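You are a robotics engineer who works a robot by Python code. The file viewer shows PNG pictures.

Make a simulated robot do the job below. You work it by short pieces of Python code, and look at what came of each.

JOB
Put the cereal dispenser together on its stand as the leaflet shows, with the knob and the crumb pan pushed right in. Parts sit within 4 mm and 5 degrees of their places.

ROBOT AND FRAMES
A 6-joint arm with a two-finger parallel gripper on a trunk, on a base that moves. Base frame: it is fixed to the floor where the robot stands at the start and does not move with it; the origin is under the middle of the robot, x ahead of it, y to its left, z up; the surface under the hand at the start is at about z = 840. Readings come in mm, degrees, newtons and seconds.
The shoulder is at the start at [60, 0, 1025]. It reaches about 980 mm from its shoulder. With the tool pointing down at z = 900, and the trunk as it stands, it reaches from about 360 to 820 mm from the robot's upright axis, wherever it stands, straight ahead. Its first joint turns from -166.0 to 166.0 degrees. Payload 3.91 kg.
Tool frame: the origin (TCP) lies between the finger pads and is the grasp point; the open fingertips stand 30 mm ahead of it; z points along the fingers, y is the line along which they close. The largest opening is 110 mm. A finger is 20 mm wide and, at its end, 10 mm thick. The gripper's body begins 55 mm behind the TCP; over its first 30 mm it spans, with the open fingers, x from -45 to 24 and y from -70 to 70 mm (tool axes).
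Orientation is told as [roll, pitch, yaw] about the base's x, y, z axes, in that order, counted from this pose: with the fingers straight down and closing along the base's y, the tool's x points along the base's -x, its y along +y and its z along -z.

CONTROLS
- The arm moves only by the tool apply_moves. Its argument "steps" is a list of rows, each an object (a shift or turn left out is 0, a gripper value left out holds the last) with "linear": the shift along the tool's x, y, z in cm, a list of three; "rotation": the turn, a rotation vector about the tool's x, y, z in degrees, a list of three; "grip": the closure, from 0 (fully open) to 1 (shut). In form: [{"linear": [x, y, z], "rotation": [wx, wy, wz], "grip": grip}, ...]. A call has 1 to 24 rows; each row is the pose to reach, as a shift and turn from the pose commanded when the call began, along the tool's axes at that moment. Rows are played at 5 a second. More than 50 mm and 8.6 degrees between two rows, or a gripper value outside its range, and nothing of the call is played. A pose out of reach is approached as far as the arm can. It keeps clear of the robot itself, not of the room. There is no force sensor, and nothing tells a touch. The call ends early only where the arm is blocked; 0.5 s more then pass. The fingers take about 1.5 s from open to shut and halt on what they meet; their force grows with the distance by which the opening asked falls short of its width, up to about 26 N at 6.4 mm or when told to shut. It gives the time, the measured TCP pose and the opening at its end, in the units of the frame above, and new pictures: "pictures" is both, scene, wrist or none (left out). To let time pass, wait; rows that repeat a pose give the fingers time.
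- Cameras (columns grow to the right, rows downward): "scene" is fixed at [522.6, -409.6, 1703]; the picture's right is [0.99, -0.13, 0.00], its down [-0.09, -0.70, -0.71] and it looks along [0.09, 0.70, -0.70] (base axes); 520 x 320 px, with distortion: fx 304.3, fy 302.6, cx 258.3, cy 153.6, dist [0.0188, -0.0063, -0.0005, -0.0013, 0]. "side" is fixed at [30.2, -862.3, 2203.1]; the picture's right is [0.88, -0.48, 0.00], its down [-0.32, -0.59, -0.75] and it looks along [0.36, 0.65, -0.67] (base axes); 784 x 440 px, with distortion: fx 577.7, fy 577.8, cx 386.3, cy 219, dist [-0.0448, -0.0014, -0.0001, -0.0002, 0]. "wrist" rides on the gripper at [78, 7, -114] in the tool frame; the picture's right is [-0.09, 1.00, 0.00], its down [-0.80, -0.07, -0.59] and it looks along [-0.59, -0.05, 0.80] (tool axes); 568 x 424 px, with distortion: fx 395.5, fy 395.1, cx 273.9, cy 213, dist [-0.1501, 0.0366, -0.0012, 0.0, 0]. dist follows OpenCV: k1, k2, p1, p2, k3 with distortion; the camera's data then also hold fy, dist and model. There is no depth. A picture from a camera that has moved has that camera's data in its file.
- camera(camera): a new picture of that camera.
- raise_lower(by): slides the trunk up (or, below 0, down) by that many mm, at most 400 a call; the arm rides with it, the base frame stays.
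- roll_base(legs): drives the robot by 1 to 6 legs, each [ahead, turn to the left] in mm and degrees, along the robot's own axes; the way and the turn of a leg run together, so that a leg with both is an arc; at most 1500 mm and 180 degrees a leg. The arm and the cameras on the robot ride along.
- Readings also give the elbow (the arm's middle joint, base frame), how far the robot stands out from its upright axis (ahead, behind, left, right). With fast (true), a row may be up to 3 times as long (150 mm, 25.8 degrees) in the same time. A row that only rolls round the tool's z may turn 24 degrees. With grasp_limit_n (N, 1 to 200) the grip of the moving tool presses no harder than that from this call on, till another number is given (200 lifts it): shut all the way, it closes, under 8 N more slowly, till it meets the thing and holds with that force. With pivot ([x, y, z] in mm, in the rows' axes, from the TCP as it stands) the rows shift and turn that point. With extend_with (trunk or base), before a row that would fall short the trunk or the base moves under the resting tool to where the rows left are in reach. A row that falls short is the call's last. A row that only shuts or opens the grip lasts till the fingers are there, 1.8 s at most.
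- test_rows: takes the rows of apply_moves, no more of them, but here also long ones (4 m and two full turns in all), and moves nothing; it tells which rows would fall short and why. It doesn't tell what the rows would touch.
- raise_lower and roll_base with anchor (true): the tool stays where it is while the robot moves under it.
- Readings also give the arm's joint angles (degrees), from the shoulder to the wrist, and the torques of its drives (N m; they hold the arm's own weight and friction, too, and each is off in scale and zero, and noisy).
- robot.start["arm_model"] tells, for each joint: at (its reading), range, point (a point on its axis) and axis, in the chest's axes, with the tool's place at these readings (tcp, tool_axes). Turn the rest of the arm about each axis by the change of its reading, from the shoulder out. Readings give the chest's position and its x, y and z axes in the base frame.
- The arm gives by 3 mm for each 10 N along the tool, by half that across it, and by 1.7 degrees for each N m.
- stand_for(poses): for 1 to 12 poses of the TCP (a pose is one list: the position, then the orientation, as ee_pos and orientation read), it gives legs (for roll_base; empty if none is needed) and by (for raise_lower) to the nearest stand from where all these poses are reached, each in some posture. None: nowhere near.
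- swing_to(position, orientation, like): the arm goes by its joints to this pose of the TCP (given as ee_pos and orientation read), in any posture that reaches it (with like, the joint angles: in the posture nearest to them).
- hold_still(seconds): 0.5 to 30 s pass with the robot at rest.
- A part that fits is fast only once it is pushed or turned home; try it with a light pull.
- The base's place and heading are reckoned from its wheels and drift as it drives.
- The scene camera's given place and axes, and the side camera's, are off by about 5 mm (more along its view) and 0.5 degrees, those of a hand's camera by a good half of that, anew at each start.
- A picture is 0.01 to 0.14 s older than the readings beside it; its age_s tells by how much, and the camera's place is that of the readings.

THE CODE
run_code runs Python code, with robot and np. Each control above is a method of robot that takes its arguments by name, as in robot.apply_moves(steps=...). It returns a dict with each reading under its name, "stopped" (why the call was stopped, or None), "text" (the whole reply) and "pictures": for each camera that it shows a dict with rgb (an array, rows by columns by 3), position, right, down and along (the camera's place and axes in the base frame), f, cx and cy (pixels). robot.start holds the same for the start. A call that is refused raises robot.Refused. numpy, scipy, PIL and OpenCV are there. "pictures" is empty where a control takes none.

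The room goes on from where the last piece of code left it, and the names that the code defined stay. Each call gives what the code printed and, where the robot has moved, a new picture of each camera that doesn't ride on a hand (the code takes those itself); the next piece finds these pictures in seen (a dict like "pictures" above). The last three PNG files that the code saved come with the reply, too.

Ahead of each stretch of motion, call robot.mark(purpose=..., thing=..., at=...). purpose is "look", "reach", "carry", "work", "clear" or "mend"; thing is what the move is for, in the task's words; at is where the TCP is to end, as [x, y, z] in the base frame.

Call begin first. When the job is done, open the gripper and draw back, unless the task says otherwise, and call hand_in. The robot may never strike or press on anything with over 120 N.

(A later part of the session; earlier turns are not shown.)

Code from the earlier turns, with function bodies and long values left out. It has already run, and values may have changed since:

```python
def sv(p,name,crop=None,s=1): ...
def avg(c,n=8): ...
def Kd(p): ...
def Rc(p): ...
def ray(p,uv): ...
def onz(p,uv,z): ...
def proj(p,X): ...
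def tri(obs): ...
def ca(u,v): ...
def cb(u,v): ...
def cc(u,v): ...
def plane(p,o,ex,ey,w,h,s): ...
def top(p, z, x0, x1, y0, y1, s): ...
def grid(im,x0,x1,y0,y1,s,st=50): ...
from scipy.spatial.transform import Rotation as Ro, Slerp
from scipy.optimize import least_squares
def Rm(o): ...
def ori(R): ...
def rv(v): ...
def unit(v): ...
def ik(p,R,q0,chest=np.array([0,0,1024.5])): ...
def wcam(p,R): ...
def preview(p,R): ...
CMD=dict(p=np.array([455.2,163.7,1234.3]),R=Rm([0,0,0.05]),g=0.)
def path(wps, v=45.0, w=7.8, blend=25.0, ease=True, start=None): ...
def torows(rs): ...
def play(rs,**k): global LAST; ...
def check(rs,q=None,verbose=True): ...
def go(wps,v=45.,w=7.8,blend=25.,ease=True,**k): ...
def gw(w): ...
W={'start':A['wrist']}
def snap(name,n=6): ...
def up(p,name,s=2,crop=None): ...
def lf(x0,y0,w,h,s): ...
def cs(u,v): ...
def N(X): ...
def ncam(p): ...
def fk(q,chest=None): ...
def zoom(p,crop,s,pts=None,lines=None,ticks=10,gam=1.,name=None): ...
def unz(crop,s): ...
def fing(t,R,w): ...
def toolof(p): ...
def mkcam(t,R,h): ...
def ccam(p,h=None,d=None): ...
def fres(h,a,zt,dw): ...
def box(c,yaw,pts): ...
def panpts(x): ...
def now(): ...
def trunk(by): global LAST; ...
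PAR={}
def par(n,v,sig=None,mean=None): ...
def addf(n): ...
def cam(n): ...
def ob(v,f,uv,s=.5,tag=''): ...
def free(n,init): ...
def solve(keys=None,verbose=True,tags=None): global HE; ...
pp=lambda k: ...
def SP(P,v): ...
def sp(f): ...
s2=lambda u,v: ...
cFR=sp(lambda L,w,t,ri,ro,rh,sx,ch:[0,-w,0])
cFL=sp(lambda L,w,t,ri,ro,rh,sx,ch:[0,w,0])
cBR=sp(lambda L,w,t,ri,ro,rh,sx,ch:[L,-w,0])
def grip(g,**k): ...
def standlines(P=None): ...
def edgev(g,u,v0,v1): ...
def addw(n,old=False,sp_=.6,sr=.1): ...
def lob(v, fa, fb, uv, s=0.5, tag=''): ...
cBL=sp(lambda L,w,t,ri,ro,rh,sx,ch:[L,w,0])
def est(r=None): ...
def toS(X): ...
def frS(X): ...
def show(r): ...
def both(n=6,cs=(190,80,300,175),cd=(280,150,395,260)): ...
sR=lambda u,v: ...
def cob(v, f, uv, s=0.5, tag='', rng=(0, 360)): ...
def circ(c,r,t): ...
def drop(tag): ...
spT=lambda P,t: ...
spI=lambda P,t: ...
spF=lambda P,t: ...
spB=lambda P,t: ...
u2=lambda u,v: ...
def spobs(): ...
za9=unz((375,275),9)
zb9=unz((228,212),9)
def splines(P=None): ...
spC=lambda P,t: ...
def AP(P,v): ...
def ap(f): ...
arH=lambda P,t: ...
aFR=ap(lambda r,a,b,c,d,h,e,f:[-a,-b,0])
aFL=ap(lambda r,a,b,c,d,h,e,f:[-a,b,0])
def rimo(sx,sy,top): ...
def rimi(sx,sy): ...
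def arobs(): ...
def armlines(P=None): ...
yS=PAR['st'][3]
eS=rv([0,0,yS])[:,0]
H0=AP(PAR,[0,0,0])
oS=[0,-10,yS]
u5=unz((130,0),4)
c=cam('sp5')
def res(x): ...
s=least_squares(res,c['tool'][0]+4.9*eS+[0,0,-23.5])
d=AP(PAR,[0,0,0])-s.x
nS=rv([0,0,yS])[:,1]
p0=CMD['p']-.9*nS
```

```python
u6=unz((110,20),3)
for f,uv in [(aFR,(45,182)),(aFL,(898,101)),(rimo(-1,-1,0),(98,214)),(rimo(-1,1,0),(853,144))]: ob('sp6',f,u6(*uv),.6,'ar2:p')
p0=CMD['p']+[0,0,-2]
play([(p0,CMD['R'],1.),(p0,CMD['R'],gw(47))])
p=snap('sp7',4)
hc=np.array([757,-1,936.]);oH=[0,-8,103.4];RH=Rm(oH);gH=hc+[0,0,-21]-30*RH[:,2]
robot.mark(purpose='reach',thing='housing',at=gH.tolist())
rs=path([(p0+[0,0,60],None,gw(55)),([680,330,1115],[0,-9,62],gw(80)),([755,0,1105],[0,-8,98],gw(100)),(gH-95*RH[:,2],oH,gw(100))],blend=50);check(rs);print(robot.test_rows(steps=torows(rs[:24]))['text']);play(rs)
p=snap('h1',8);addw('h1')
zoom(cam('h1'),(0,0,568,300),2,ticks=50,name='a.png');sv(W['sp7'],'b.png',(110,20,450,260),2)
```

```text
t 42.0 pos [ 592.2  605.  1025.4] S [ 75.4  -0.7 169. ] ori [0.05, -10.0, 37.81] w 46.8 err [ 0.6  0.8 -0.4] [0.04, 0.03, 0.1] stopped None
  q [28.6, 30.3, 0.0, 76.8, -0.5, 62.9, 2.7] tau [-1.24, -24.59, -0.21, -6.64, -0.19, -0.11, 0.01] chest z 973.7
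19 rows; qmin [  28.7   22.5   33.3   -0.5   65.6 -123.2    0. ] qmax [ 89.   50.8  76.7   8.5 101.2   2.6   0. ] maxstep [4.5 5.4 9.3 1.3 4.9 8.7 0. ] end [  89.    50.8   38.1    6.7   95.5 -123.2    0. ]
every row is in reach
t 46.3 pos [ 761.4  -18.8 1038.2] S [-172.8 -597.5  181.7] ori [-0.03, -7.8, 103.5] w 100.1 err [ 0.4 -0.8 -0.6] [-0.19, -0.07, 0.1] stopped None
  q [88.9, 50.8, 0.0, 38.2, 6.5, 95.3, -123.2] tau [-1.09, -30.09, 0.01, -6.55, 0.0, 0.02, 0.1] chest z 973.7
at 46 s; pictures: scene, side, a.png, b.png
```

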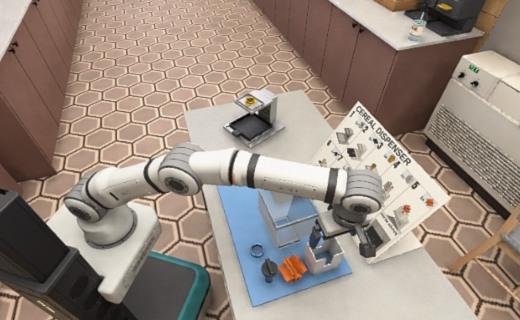

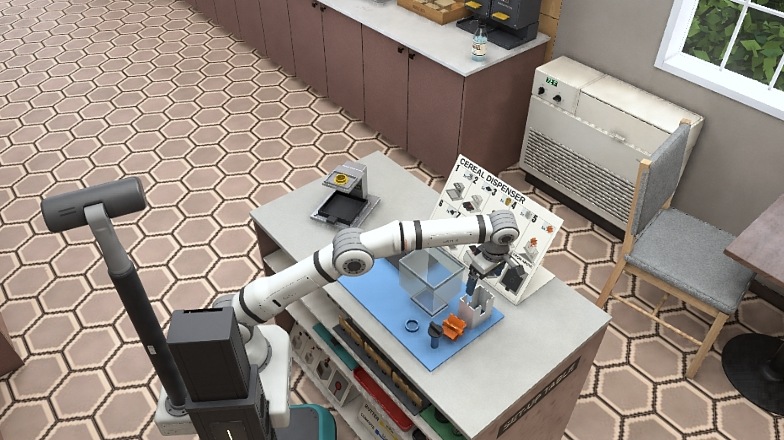

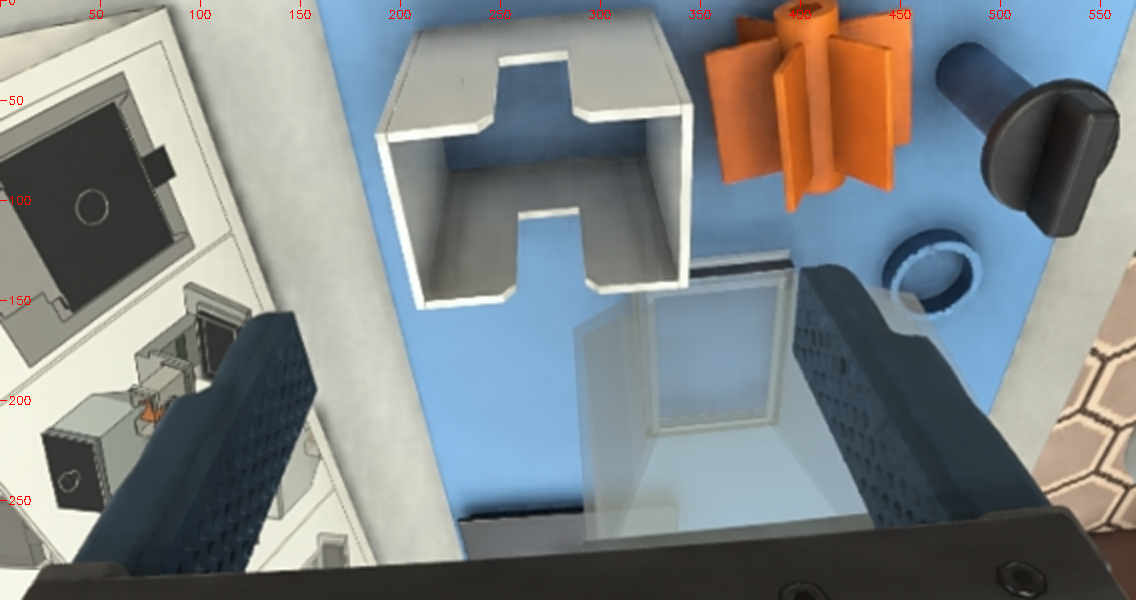

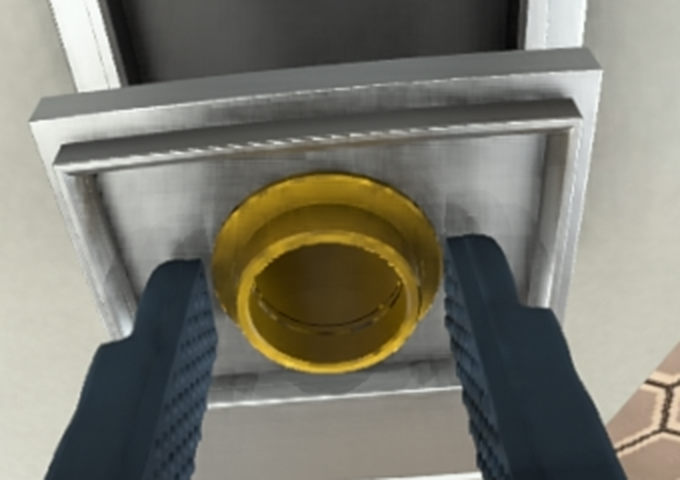

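```python
snap('h1',16)
zoom(cam('h1'),(180,0,355,165),6,name='a.png');zoom(cam('h1'),(345,0,465,115),9,name='b.png');zoom(cam('h1'),(460,10,568,130),9,gam=.6,name='c.png');
```

```text
at 46 s; pictures: a.png, b.png, c.png
```

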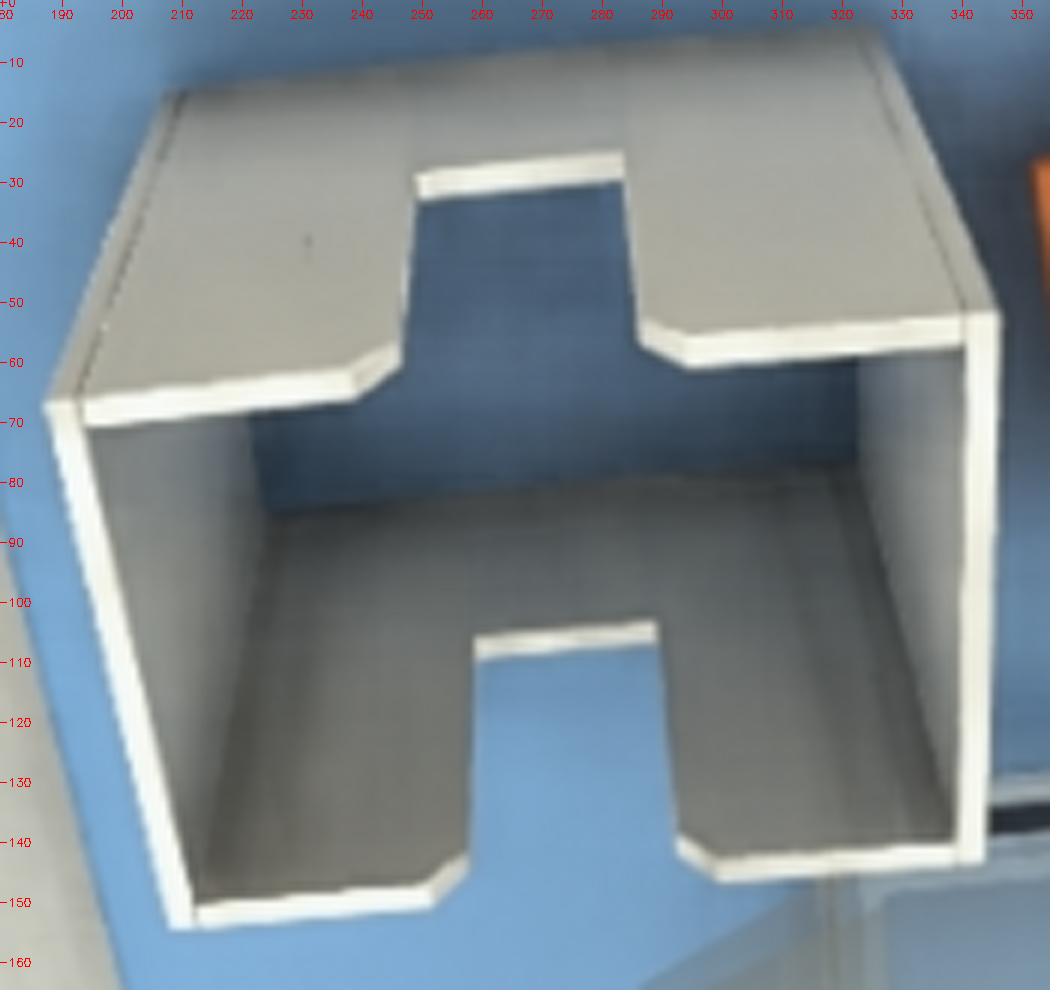

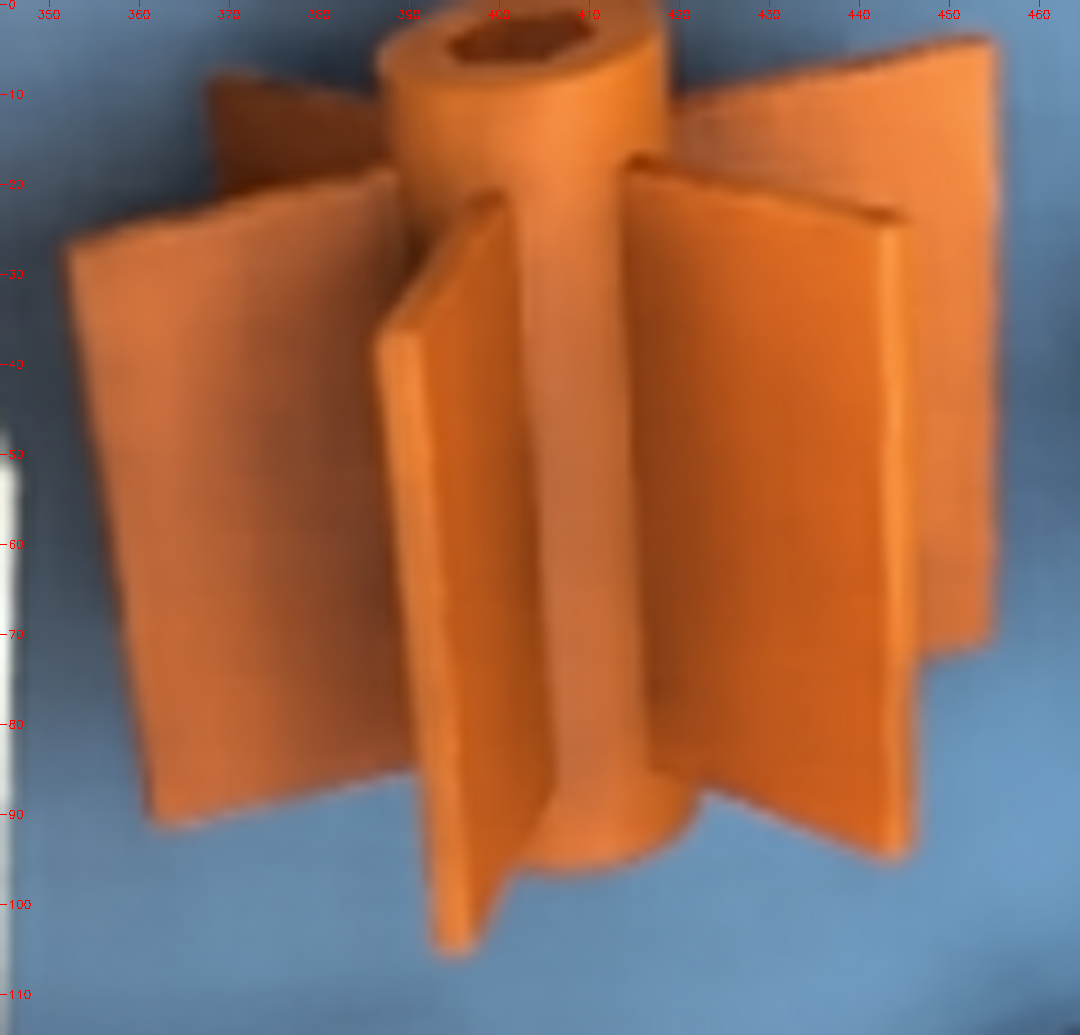

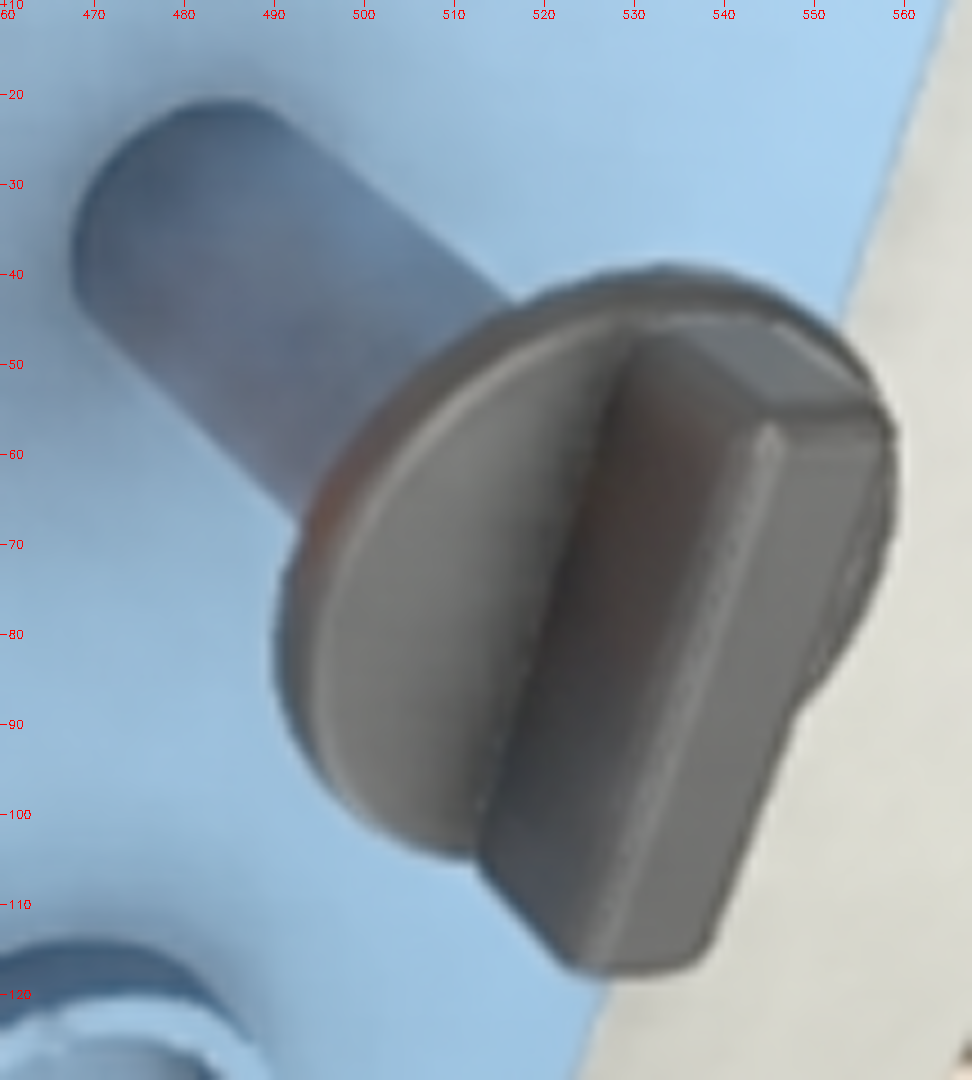

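```python
par('ho',[757,-1,103.4]);par('hd',[29,42,88,3, 11,11,42,42, 15,5])
def HP(P,v): return box(np.r_[P['ho'][:2],P['pan'][2]],P['ho'][2],v)
def hp(f): return lambda P:HP(P,f(*P['hd']))
uh=unz((180,0),6)
def hpts(HPf,d):
    a,b,h,t,w1,w2,z1,z2,cw,ch=d
    return {k:HPf(v) for k,v in dict(NR=[-a,-b,h],NL=[-a,b,h],FR=[a,-b,h],FL=[a,b,h],NRb=[-a,-b,0],NLb=[-a,b,0],iNR=[-a+t,-b+t,h],iNL=[-a+t,b-t,h],iFR=[a-t,-b+t,h],iFL=[a-t,b-t,h],
      sNR=[-a,-w1,z1],sNL=[-a,w1,z1],sFR=[a-t,-w2,z2],sFL=[a-t,w2,z2],oFR=[a,-w2,z2],oFL=[a,w2,z2],cNR=[-a,-cw,h],cNL=[-a,cw,h],dNR=[-a,-w1,h-ch],dNL=[-a,w1,h-ch],iFRb=[a-t,-b+t,0],iFLb=[a-t,b-t,0]).items()}
hk=lambda k:(lambda P:hpts(lambda v:HP(P,v),P['hd'])[k])
for k,uv in dict(NR=(43,401),NL=(1001,312),FR=(170,929),FL=(986,863),NRb=(165,92),NLb=(878,24),iNR=(86,427),iNL=(964,345),iFR=(192,904),iFL=(957,842),sNR=(416,173),sNL=(623,150),sFR=(475,637),sFL=(656,620),oFR=(476,661),oFL=(657,643),cNR=(352,367),cNL=(686,333),dNR=(403,338),dNL=(640,315)).items():
    ob('h1',hk(k),uh(*uv),1 if k.endswith('b') else .5,'ho:'+k)
for k,a_,b_ in [('FL',(712,272),(765,212)),('NL',(796,447),(893,323)),('NR',(1048,358),(1076,190)),('FR',(951,203),(945,85))]:
    ob('scene',hk(k),zb9(*a_),.7,'ho:'+k);ob('side',hk(k),za9(*b_),.7,'ho:'+k)
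solve(['ho','hd'],tags=['ho'])
zoom(cam('sp1'),(0,110,130,290),6,name='a.png',gam=.8)
```

```text
ho [758.61, -1.21, 103.37] +- [0.1, 0.5, 0.1]
hd [29.0, 41.99, 88.26, 2.99, 10.68, 10.72, 38.05, 38.03, 14.6, 5.49] +- [0.2, 0.2, 0.9, 0.1, 0.2, 0.2, 1.3, 1.2, 0.2, 0.6]
rms 0.5
at 46 s; pictures: a.png
```

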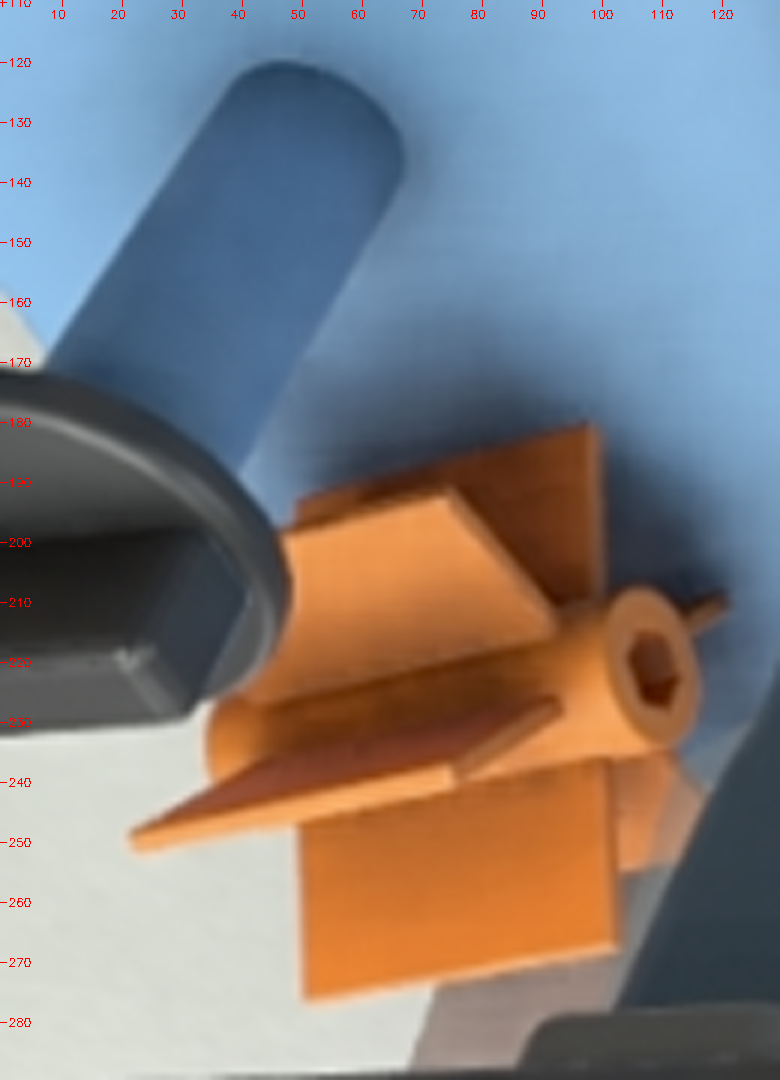

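```python
par('wh',[675,-22,878,103.4,0]);par('wd',[35,24,10,31,5.2])  # vane radius, vane half length, hub r, hub half length, bore corner r
def WP(P,v): return np.array(v,float)@(rv([0,0,P['wh'][3]])@rv([P['wh'][4],0,0])).T+P['wh'][:3]
def vane(th,sx): return lambda P:WP(P,[sx*P['wd'][1],P['wd'][0]*np.cos(np.radians(th)),P['wd'][0]*np.sin(np.radians(th))])
def hub(sx): return lambda P,t:WP(P,np.c_[sx*P['wd'][3]+0*t,P['wd'][2]*np.cos(np.radians(t)),P['wd'][2]*np.sin(np.radians(t))])
uw=unz((345,0),9);us=unz((0,110),6);uk=unz((460,10),9)
par('kn',[602,-37,915,103.4]);par('kd',[20,5,19,5,14,9.5])  # knob: x,y,z of disc top; disc r, disc thickness, ridge half length, half width, height, tube r
def KP(P,v): return box(P['kn'][:3],P['kn'][3],v)
kT=lambda P,t:KP(P,circ([0,0,0],P['kd'][0],t));kU=lambda P,t:KP(P,circ([0,0,-P['kd'][1]],P['kd'][0],t));kB=lambda P,t:circ(np.r_[P['kn'][:2],P['pan'][2]],P['kd'][5],t)
def kr(sx,sy,top): return lambda P:KP(P,[sx*P['kd'][2],sy*P['kd'][3],top*P['kd'][4]])
def wobs():
    drop('wh:');drop('kn:')
    for th,sx,uv in [(0,-1,(994,40)),(0,1,(990,642)),(60,-1,(893,222)),(60,1,(895,860)),(120,-1,(398,338)),(120,1,(455,956)),(180,-1,(66,243)),(180,1,(153,826)),(240,-1,(207,76))]: ob('h1',vane(th,sx),uw(*uv),.8,'wh:%d'%th)
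    for th,sx,uv in [(300,1,(595,424)),(300,-1,(297,497)),(0,1,(450,487)),(60,1,(460,775)),(60,-1,(135,843)),(120,1,(617,945)),(120,-1,(305,996)),(240,1,(725,605))]: ob('sp1',vane(th,sx),us(*uv),.8,'wh:%d'%th)
    ob('h1',lambda P:WP(P,[-P['wd'][3],0,0]),uw(522,37),.5,'wh:c');ob('sp1',lambda P:WP(P,[P['wd'][3],0,0]),us(652,668),.5,'wh:c')
    ob('h1',lambda P:WP(P,[-P['wd'][3],P['wd'][4],0]),uw(599,29),.6,'wh:b');ob('h1',lambda P:WP(P,[-P['wd'][3],-P['wd'][4],0]),uw(446,47),.6,'wh:b')
    cob('h1',hub(-1),[uw(377,70),uw(667,35),uw(520,92)],.6,'wh:h');cob('h1',hub(1),[uw(590,874)],.6,'wh:h');cob('sp1',hub(1),[us(637,587),us(607,650),us(700,690),us(665,748)],.6,'wh:h');cob('sp1',hub(-1),[us(205,745)],.6,'wh:h')
    cob('h1',kU,[uk(670,264),uk(515,305),uk(305,520),uk(274,650)],.7,'kn:U');cob('h1',kT,[uk(420,852),uk(312,660),uk(450,400),uk(897,490)],.9,'kn:T');cob('h1',kB,[uk(225,98),uk(72,250),uk(120,148)],.6,'kn:B')
    cob('sp1',kB,[us(280,61),us(403,150),us(355,85)],.6,'kn:B');cob('sp1',kU,[us(20,368),us(150,403),us(270,520)],.7,'kn:U');cob('sp1',kT,[us(278,625),us(100,435),us(225,697)],.9,'kn:T')
    ob('h1',kr(-1,-1,1),uk(765,422),1,'kn:r');ob('h1',kr(1,-1,1),uk(585,985),1.3,'kn:r');ob('h1',kr(1,1,1),uk(706,968),1.3,'kn:r');ob('h1',kr(-1,1,1),uk(893,412),1.3,'kn:r');ob('sp1',kr(1,1,1),us(133,655),1,'kn:r');ob('sp1',kr(1,-1,1),us(190,720),1.3,'kn:r')
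    lob('h1',kr(-1,-1,0),kr(1,-1,0),[uk(612,400),uk(490,800)],1,'kn:l');lob('sp1',kr(-1,1,0),kr(1,1,0),[us(150,532),us(20,543)],1,'kn:l')
for i in range(3): wobs();solve(['wh','wd','kn','kd'],verbose=False,tags=['wh','kn'])
wobs();solve()
```

```text
he [0.94, 0.01, 3.77, -0.01, 0.0, -0.29] +- [0.6, 0.3, 1.0, 0.1, 0.1, 0.1]
fin [9.55, 29.9, 1.41] +- [0.1, 0.9, 0.6]
old [-0.09, 0.54, -0.21] +- [0.8, 0.8, 0.1]
v_start [-0.13, 0.02, 0.28, 0.06, -0.03, -0.05] +- 
v_leaf [0.12, 0.06, 0.09, 0.01, -0.02, 0.0] +- 
v_leaf2 [0.08, -0.15, -0.05, -0.03, -0.01, -0.02] +- 
v_pan1 [-0.27, -0.16, 0.1, 0.04, -0.03, -0.04] +- 
v_pan2 [0.62, -0.17, -0.47, -0.01, -0.01, -0.0] +- 
v_scene [2.87, 2.84, -3.41, -0.34, -0.08, -0.03] +- 
v_side [-0.53, 0.75, 1.63, 0.13, 0.61, 0.11] +- 
pan [563.89, 271.4, 847.39, 13.4, 64.53, 64.73, 20.86, 25.9, 15.43, 19.54] +- [0.7, 0.4, 1.0, 0.1, 0.2, 0.2, 0.3, 0.6, 0.2, 1.0]
st [532.46, 559.76, 856.11, 37.77] +- [0.8, 0.6, 1.1, 0.1]
sb [197.9, 89.07, 13.52, 66.16, 73.65, 9.62, 143.79, 13.42] +- [0.9, 0.3, 0.9, 0.4, 0.3, 0.3, 1.0, 0.8]
v_pan4 [-0.32, 0.08, -0.11, 0.0, 0.03, 0.03] +- 
v_pan6 [-0.61, 0.54, -0.04, 0.01, 0.04, 0.06] +- 
v_pan7 [0.31, 0.28, -0.02, -0.02, -0.02, 0.03] +- 
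sp [542.89, 107.32, 893.85, 18.51, 15.72, 883.59, 24.17, 13.65] +- [0.7, 0.4, 1.1, 0.1, 0.1, 1.2, 0.2, 0.6]
v_sp1 [0.1, 0.08, 0.43, 0.04, -0.03, 0.02] +- 
v_sp2 [0.0, 0.0, 0.0, -0.0, 0.0, 0.0] +- 
v_sp4 [-0.23, -0.35, -0.27, -0.05, 0.0, 0.01] +- 
ar [79.03, 0.01, 133.03, 19.11, 38.7, 51.95, 33.38, 46.91, 7.75, 30.56, 42.81] +- [0.9, 0.3, 1.1, 0.1, 0.3, 0.3, 0.2, 0.3, 0.5, 0.3, 0.4]
v_sp5 [0.07, 0.01, -0.01, -0.05, -0.02, -0.03] +- 
v_sp6 [0.17, -0.6, 0.18, -0.01, 0.0, -0.01] +- 
v_h1 [0.06, 0.3, -0.09, -0.02, 0.02, -0.06] +- 
ho [758.64, -1.0, 103.3] +- [0.5, 0.8, 0.2]
hd [28.92, 41.88, 88.85, 2.98, 10.65, 10.69, 38.78, 38.78, 14.56, 5.49] +- [0.2, 0.3, 1.1, 0.1, 0.2, 0.2, 1.5, 1.4, 0.2, 0.6]
wh [669.66, -25.81, 877.12, 113.21, 0.07] +- [0.6, 0.6, 1.0, 0.3, 0.4]
wd [33.55, 23.76, 10.14, 30.89, 5.37] +- [0.2, 0.2, 0.2, 0.2, 0.3]
kn [603.62, -38.13, 917.71, 104.27] +- [0.7, 0.6, 1.0, 1.0]
kd [21.33, 5.54, 20.14, 4.2, 17.35, 10.78] +- [0.2, 0.5, 0.4, 0.3, 0.5, 0.5]
  big pan1 pan:BR [-1.4  0.7]
rms 0.56
at 46 s; pictures: none, as the robot has not moved
```

```python
oH=[0,-8,PAR['ho'][2]];RH=Rm(oH);gH=HP(PAR,[0,0,PAR['hd'][2]-24])-30*RH[:,2]+[-.3,.6,.4];print(gH)
go([(gH,oH,gw(98))],v=28)
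p=snap('h2',6);addw('h2')
grip(1.)
p=snap('h3',8);addw('h3')
def holines(f):
    q=hpts(f,PAR['hd']);return [[q[k] for k in ['NR','NL','FL','FR','NR','NRb','NLb','NL']],[q[k] for k in ['cNR','dNR','sNR','sNL','dNL','cNL']],[q['sFR'],q['sFL']]]
zoom(cam('h2'),(0,0,568,300),2,ticks=50,name='a.png',lines=holines(lambda v:HP(PAR,v)));zoom(cam('h3'),(120,30,420,280),4,ticks=20,name='b.png');
```

```text
[759.3  -4.5 942.3]
t 47.9 pos [759.3  -4.  942.6] S [-166.  -584.5   86.5] ori [0.11, -7.82, 103.41] w 97.9 err [0.  0.5 0.2] [-0.2, 0.06, 0.13] stopped None
  q [87.8, 49.7, 0.0, 55.1, 6.7, 79.5, -123.8] tau [-0.33, -30.38, -0.07, -6.47, 0.06, 0.02, 0.07] chest z 973.7
t 49.1 pos [759.4  -4.1 942.5] S [-166.  -584.7   86.4] ori [0.1, -7.81, 103.41] w 83.5 err [0.1 0.4 0.2] [-0.2, 0.05, 0.13] stopped None
  q [87.8, 49.8, 0.0, 55.1, 6.7, 79.5, -123.8] tau [-0.54, -29.75, -0.07, -6.31, -0.01, 0.06, 0.07] chest z 973.7
at 49 s; pictures: scene, side, a.png, b.png
```

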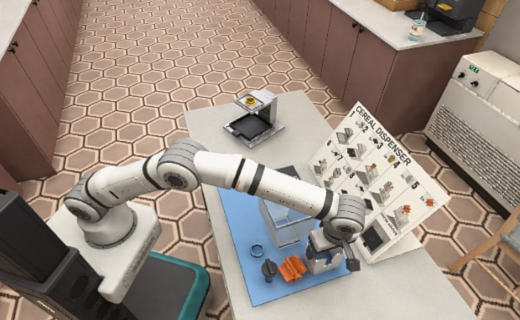

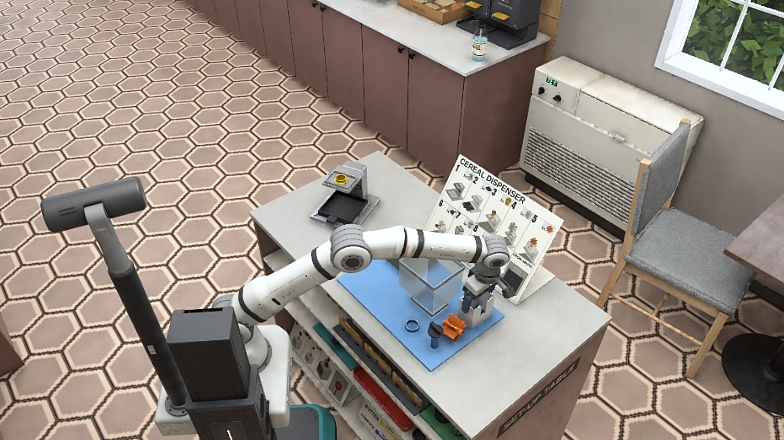

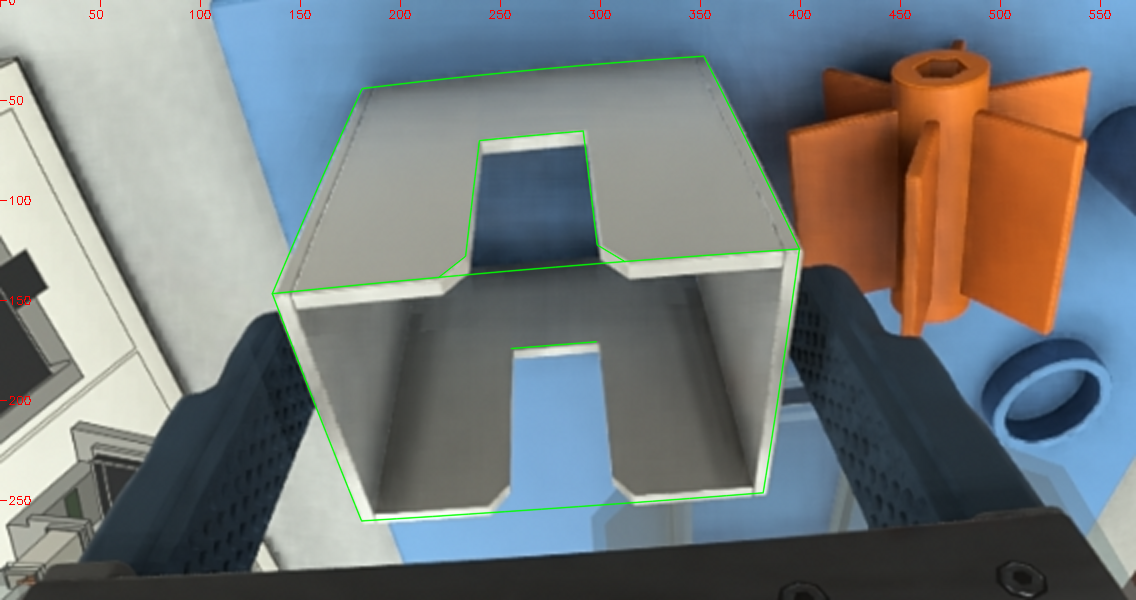

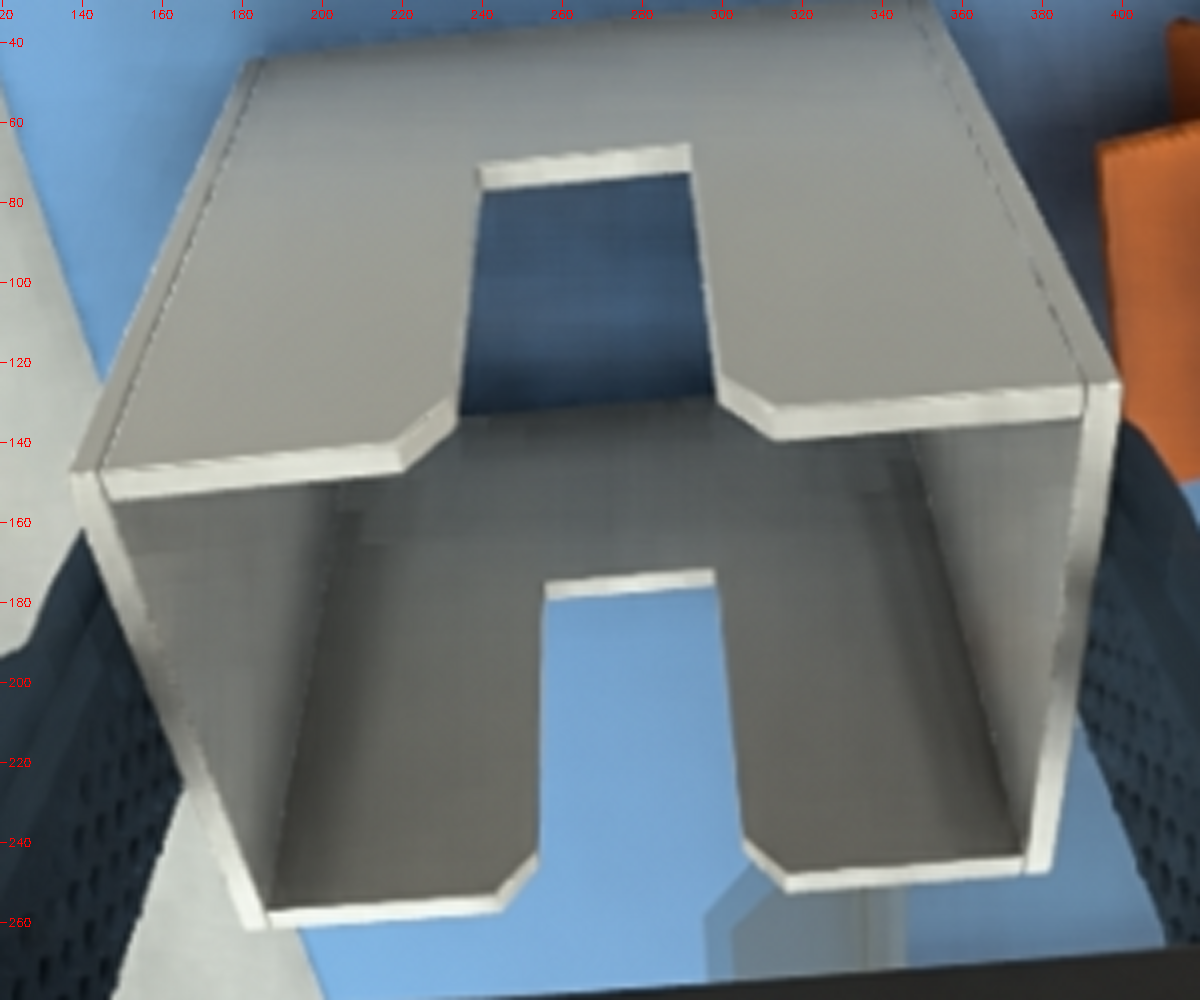

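```python
u7=unz((120,30),4)
for k,uv in dict(NR=(69,473),NL=(1122,380),FR=(247,930),FL=(1052,870),NRb=(246,60),iNR=(109,503),iNL=(1082,416),iFR=(268,911),iFL=(1023,855),sNR=(478,166),sNL=(691,143),sFR=(545,583),sFL=(714,568),cNR=(397,441),cNL=(775,406)).items():
    ob('h3',hk(k),u7(*uv),1 if k.endswith('b') else .6,'ho:'+k)
solve(verbose=False);print(PAR['he'],PAR['ho'],PAR['hd'],PAR['pan'][2])
t3,R3=cam('h3')['tool']
hoT=(R3.T@(HP(PAR,[0,0,0])-t3),R3.T@rv([0,0,PAR['ho'][2]]));print(hoT[0],ori(R3))
def place(inh,pos,Robj):
    R=Robj@inh[1].T;return np.array(pos)-R@inh[0],R
yS=PAR['st'][3];RS=rv([0,0,yS]);H0=AP(PAR,[0,0,0])
tH,RHs=place(hoT,H0,RS);print(tH,ori(RHs))
robot.mark(purpose='carry',thing='housing',at=tH.tolist())
trunk(205)
rs=path([([690,330,1150],[0,-8,62]),(tH+[0,0,55],RHs),(tH+[0,0,24],RHs)],blend=45);check(rs);play(rs)
p=snap('h4',8);addw('h4')
t4,R4=cam('h4')['tool']
zoom(cam('h4'),(120,0,420,270),4,ticks=20,name='a.png',lines=armlines()+holines(lambda v:t4+R4@(hoT[0]+hoT[1]@np.array(v,float))));zoom(cam('h4'),(120,0,420,270),4,ticks=20,name='b.png');
```

```text
[ 0.8 -0.   3.8 -0.  -0.  -0.3] [758.5  -1.1 103.4] [28.9 41.8 89.2  2.9 10.7 10.6 39.2 39.2 14.7  5.4] 847.4627520117103
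[ 9.8  0.1 94.2] [  0.2  -7.8 103.3]
[ 592.7  606.1 1083.8] [ 0.2 -7.8 37.7]
t 52.2 pos [ 760.1   -4.7 1146.5] S [-165.8 -585.7  290.4] ori [0.12, -7.83, 103.34] w 83.5 err [ 0.8 -0.2 -0.9] [-0.19, 0.08, 0.06] stopped None
  q [87.9, 49.8, 0.0, 55.0, 6.7, 79.7, -123.9] tau [-0.61, -31.02, 0.52, -6.93, 0.16, 0.09, 0.06] chest z 1177.0
16 rows; qmin [  28.5   30.    60.    -0.3   50.7 -119.9    0. ] qmax [86.4 47.  90.5  8.9 76.9  2.9  0. ] maxstep [ 4.6  4.1  7.5  1.4  4.5 10.1  0. ] end [28.5 37.3 84.2 -0.3 50.7  2.9  0. ]
t 56.6 pos [ 593.   606.8 1107.4] S [ 76.7   0.1 251.3] ori [-0.08, -7.74, 37.93] w 83.5 err [ 0.3  0.8 -0.4] [-0.21, -0.11, 0.21] stopped None
  q [28.5, 37.6, 0.0, 83.8, -0.5, 50.8, 2.7] tau [-0.69, -26.71, 0.2, -6.44, -0.06, -0.02, 0.08] chest z 1177.1
at 57 s; pictures: scene, side, a.png, b.png
```

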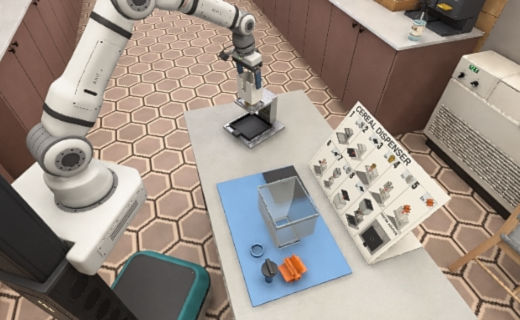

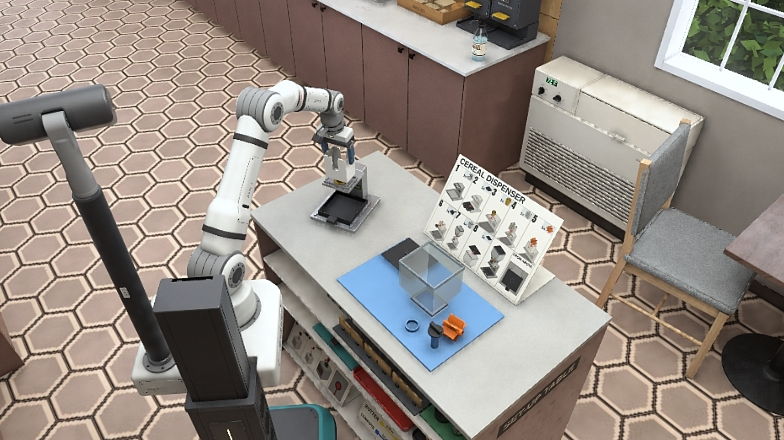

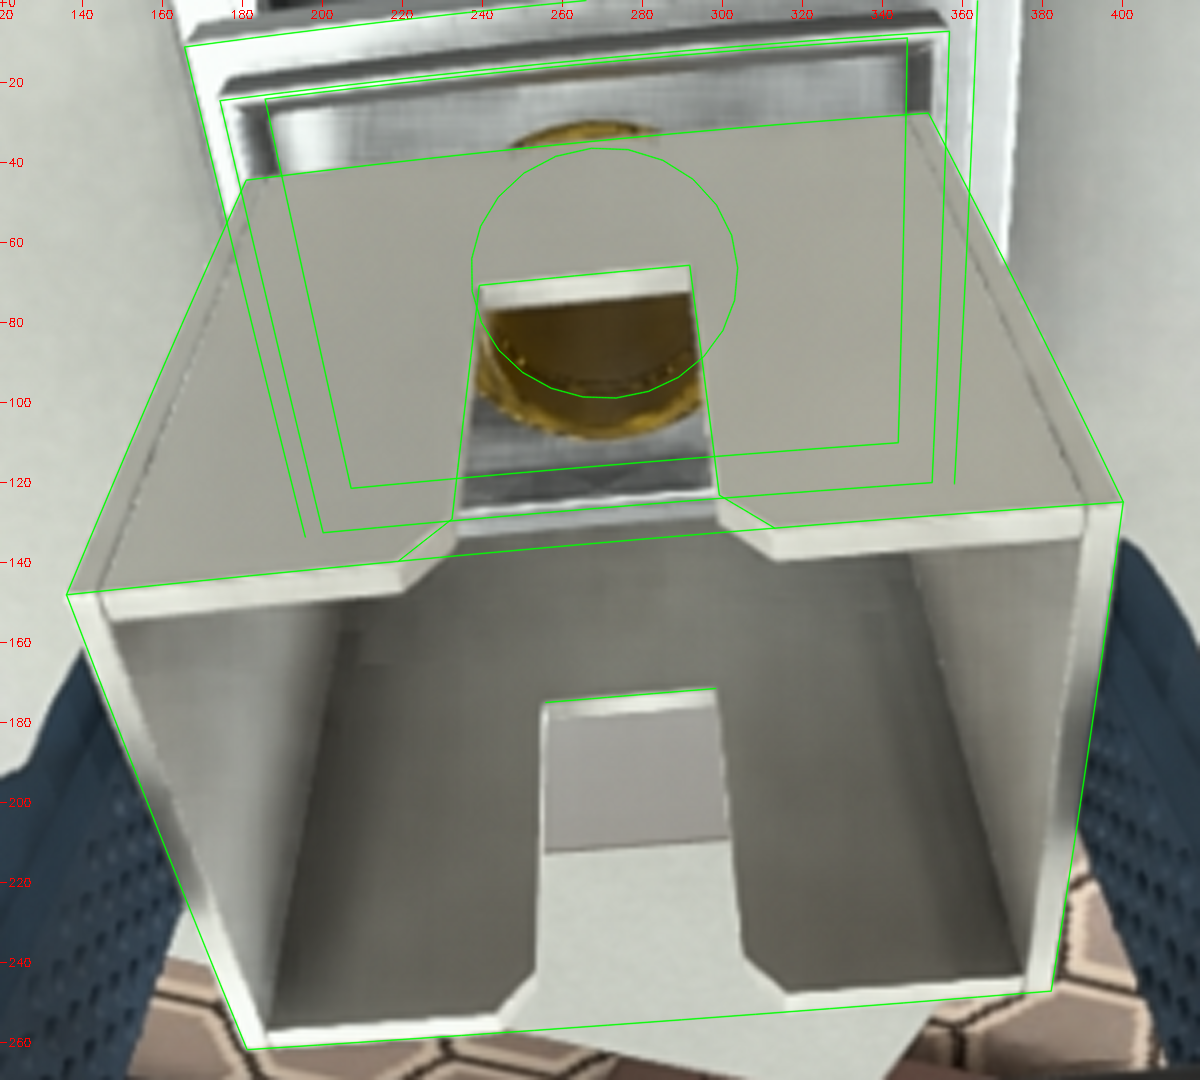

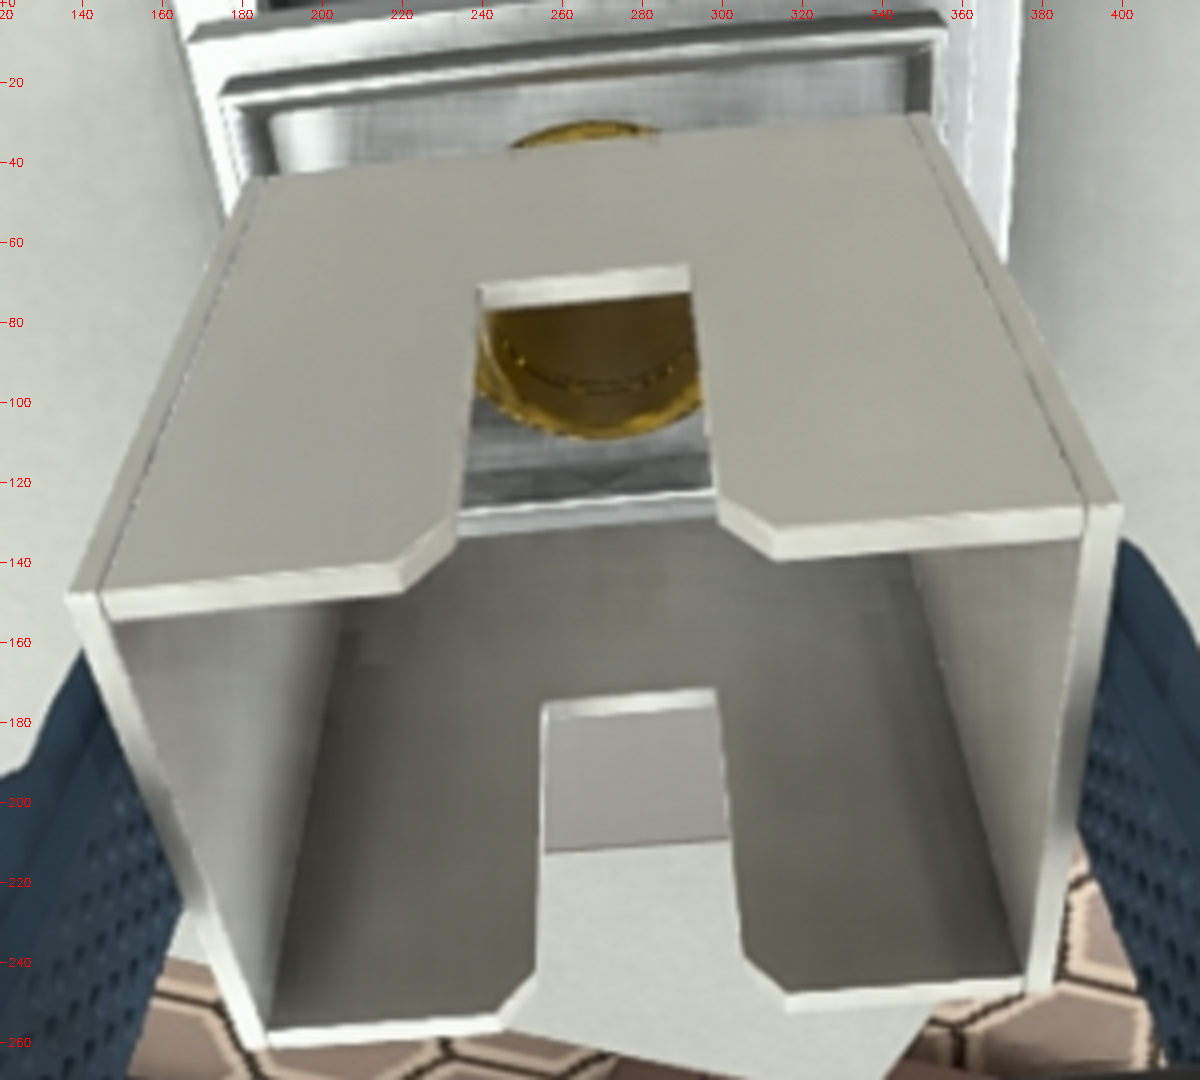

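```python
u8=unz((120,0),4)
for f,uv in [(aFR,(187,43)),(rimo(-1,-1,0),(226,78)),(rimo(-1,1,0),(938,10)),(rimo(-1,-1,1),(221,97)),(rimo(-1,1,1),(947,29))]: ob('h4',f,u8(*uv),.5,'ar2:p')
lob('h4',rimo(1,1,1),rimo(1,-1,1),[u8(470,518),u8(700,498)],.6,'ar2:l');lob('h4',cFL,cBL,[u8(1022,20),u8(1008,250)],.6,'ar2:l')
solve(verbose=False);print(PAR['he'],PAR['st'],PAR['ar'],PAR['v_h4'])
t3,R3=cam('h3')['tool'];hoT=(R3.T@(HP(PAR,[0,0,0])-t3),R3.T@rv([0,0,PAR['ho'][2]]))
yS=PAR['st'][3];RS=rv([0,0,yS]);H0=AP(PAR,[0,0,0]);tH,RHs=place(hoT,H0,RS)
t4,R4=cam('h4')['tool'];d=tH-t4;dR=RHs@R4.T
print(d@RS,np.degrees(Ro.from_matrix(dR).as_rotvec()))
```

```text
[ 0.9 -0.   3.8 -0.  -0.  -0.3] [532.4 559.8 856.1  37.8] [ 78.8  -0.1 133.2  19.1  38.7  51.8  33.4  46.8   7.8  30.5  42.7] [ 0.1  0.1  0.2 -0.  -0.   0. ]
[ -1.1  -0.5 -23.6] [ 0.2  0.1 -0.2]
at 57 s; pictures: none, as the robot has not moved
```

```python
p0=CMD['p']+[d[0],d[1],0];Rn=rv(.7*np.degrees(Ro.from_matrix(dR).as_rotvec()))@CMD['R']
play([(p0+[0,0,-dz],Rn,1.) for dz in [4,10,15,19,22,24.3]])
p=snap('h5',6);addw('h5')
t4,R4=cam('h5')['tool']
zoom(cam('h5'),(120,0,420,270),4,ticks=20,name='a.png',lines=holines(lambda v:t4+R4@(hoT[0]+hoT[1]@np.array(v,float))));zoom(cam('h5'),(140,0,400,90),5,ticks=20,name='b.png',lines=armlines()[1:3]);
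```

```text
t 58.6 pos [ 591.6  605.3 1085.2] S [ 74.6  -0.2 229. ] ori [0.22, -7.96, 37.44] w 83.5 err [-0.6  0.3  1.7] [0.01, -0.18, -0.09] stopped None
  q [28.6, 38.9, 0.0, 85.4, -0.3, 47.7, 3.0] tau [-0.44, -23.86, 0.49, -5.64, -0.17, -0.12, 0.05] chest z 1177.1
at 59 s; pictures: scene, side, a.png, b.png
```

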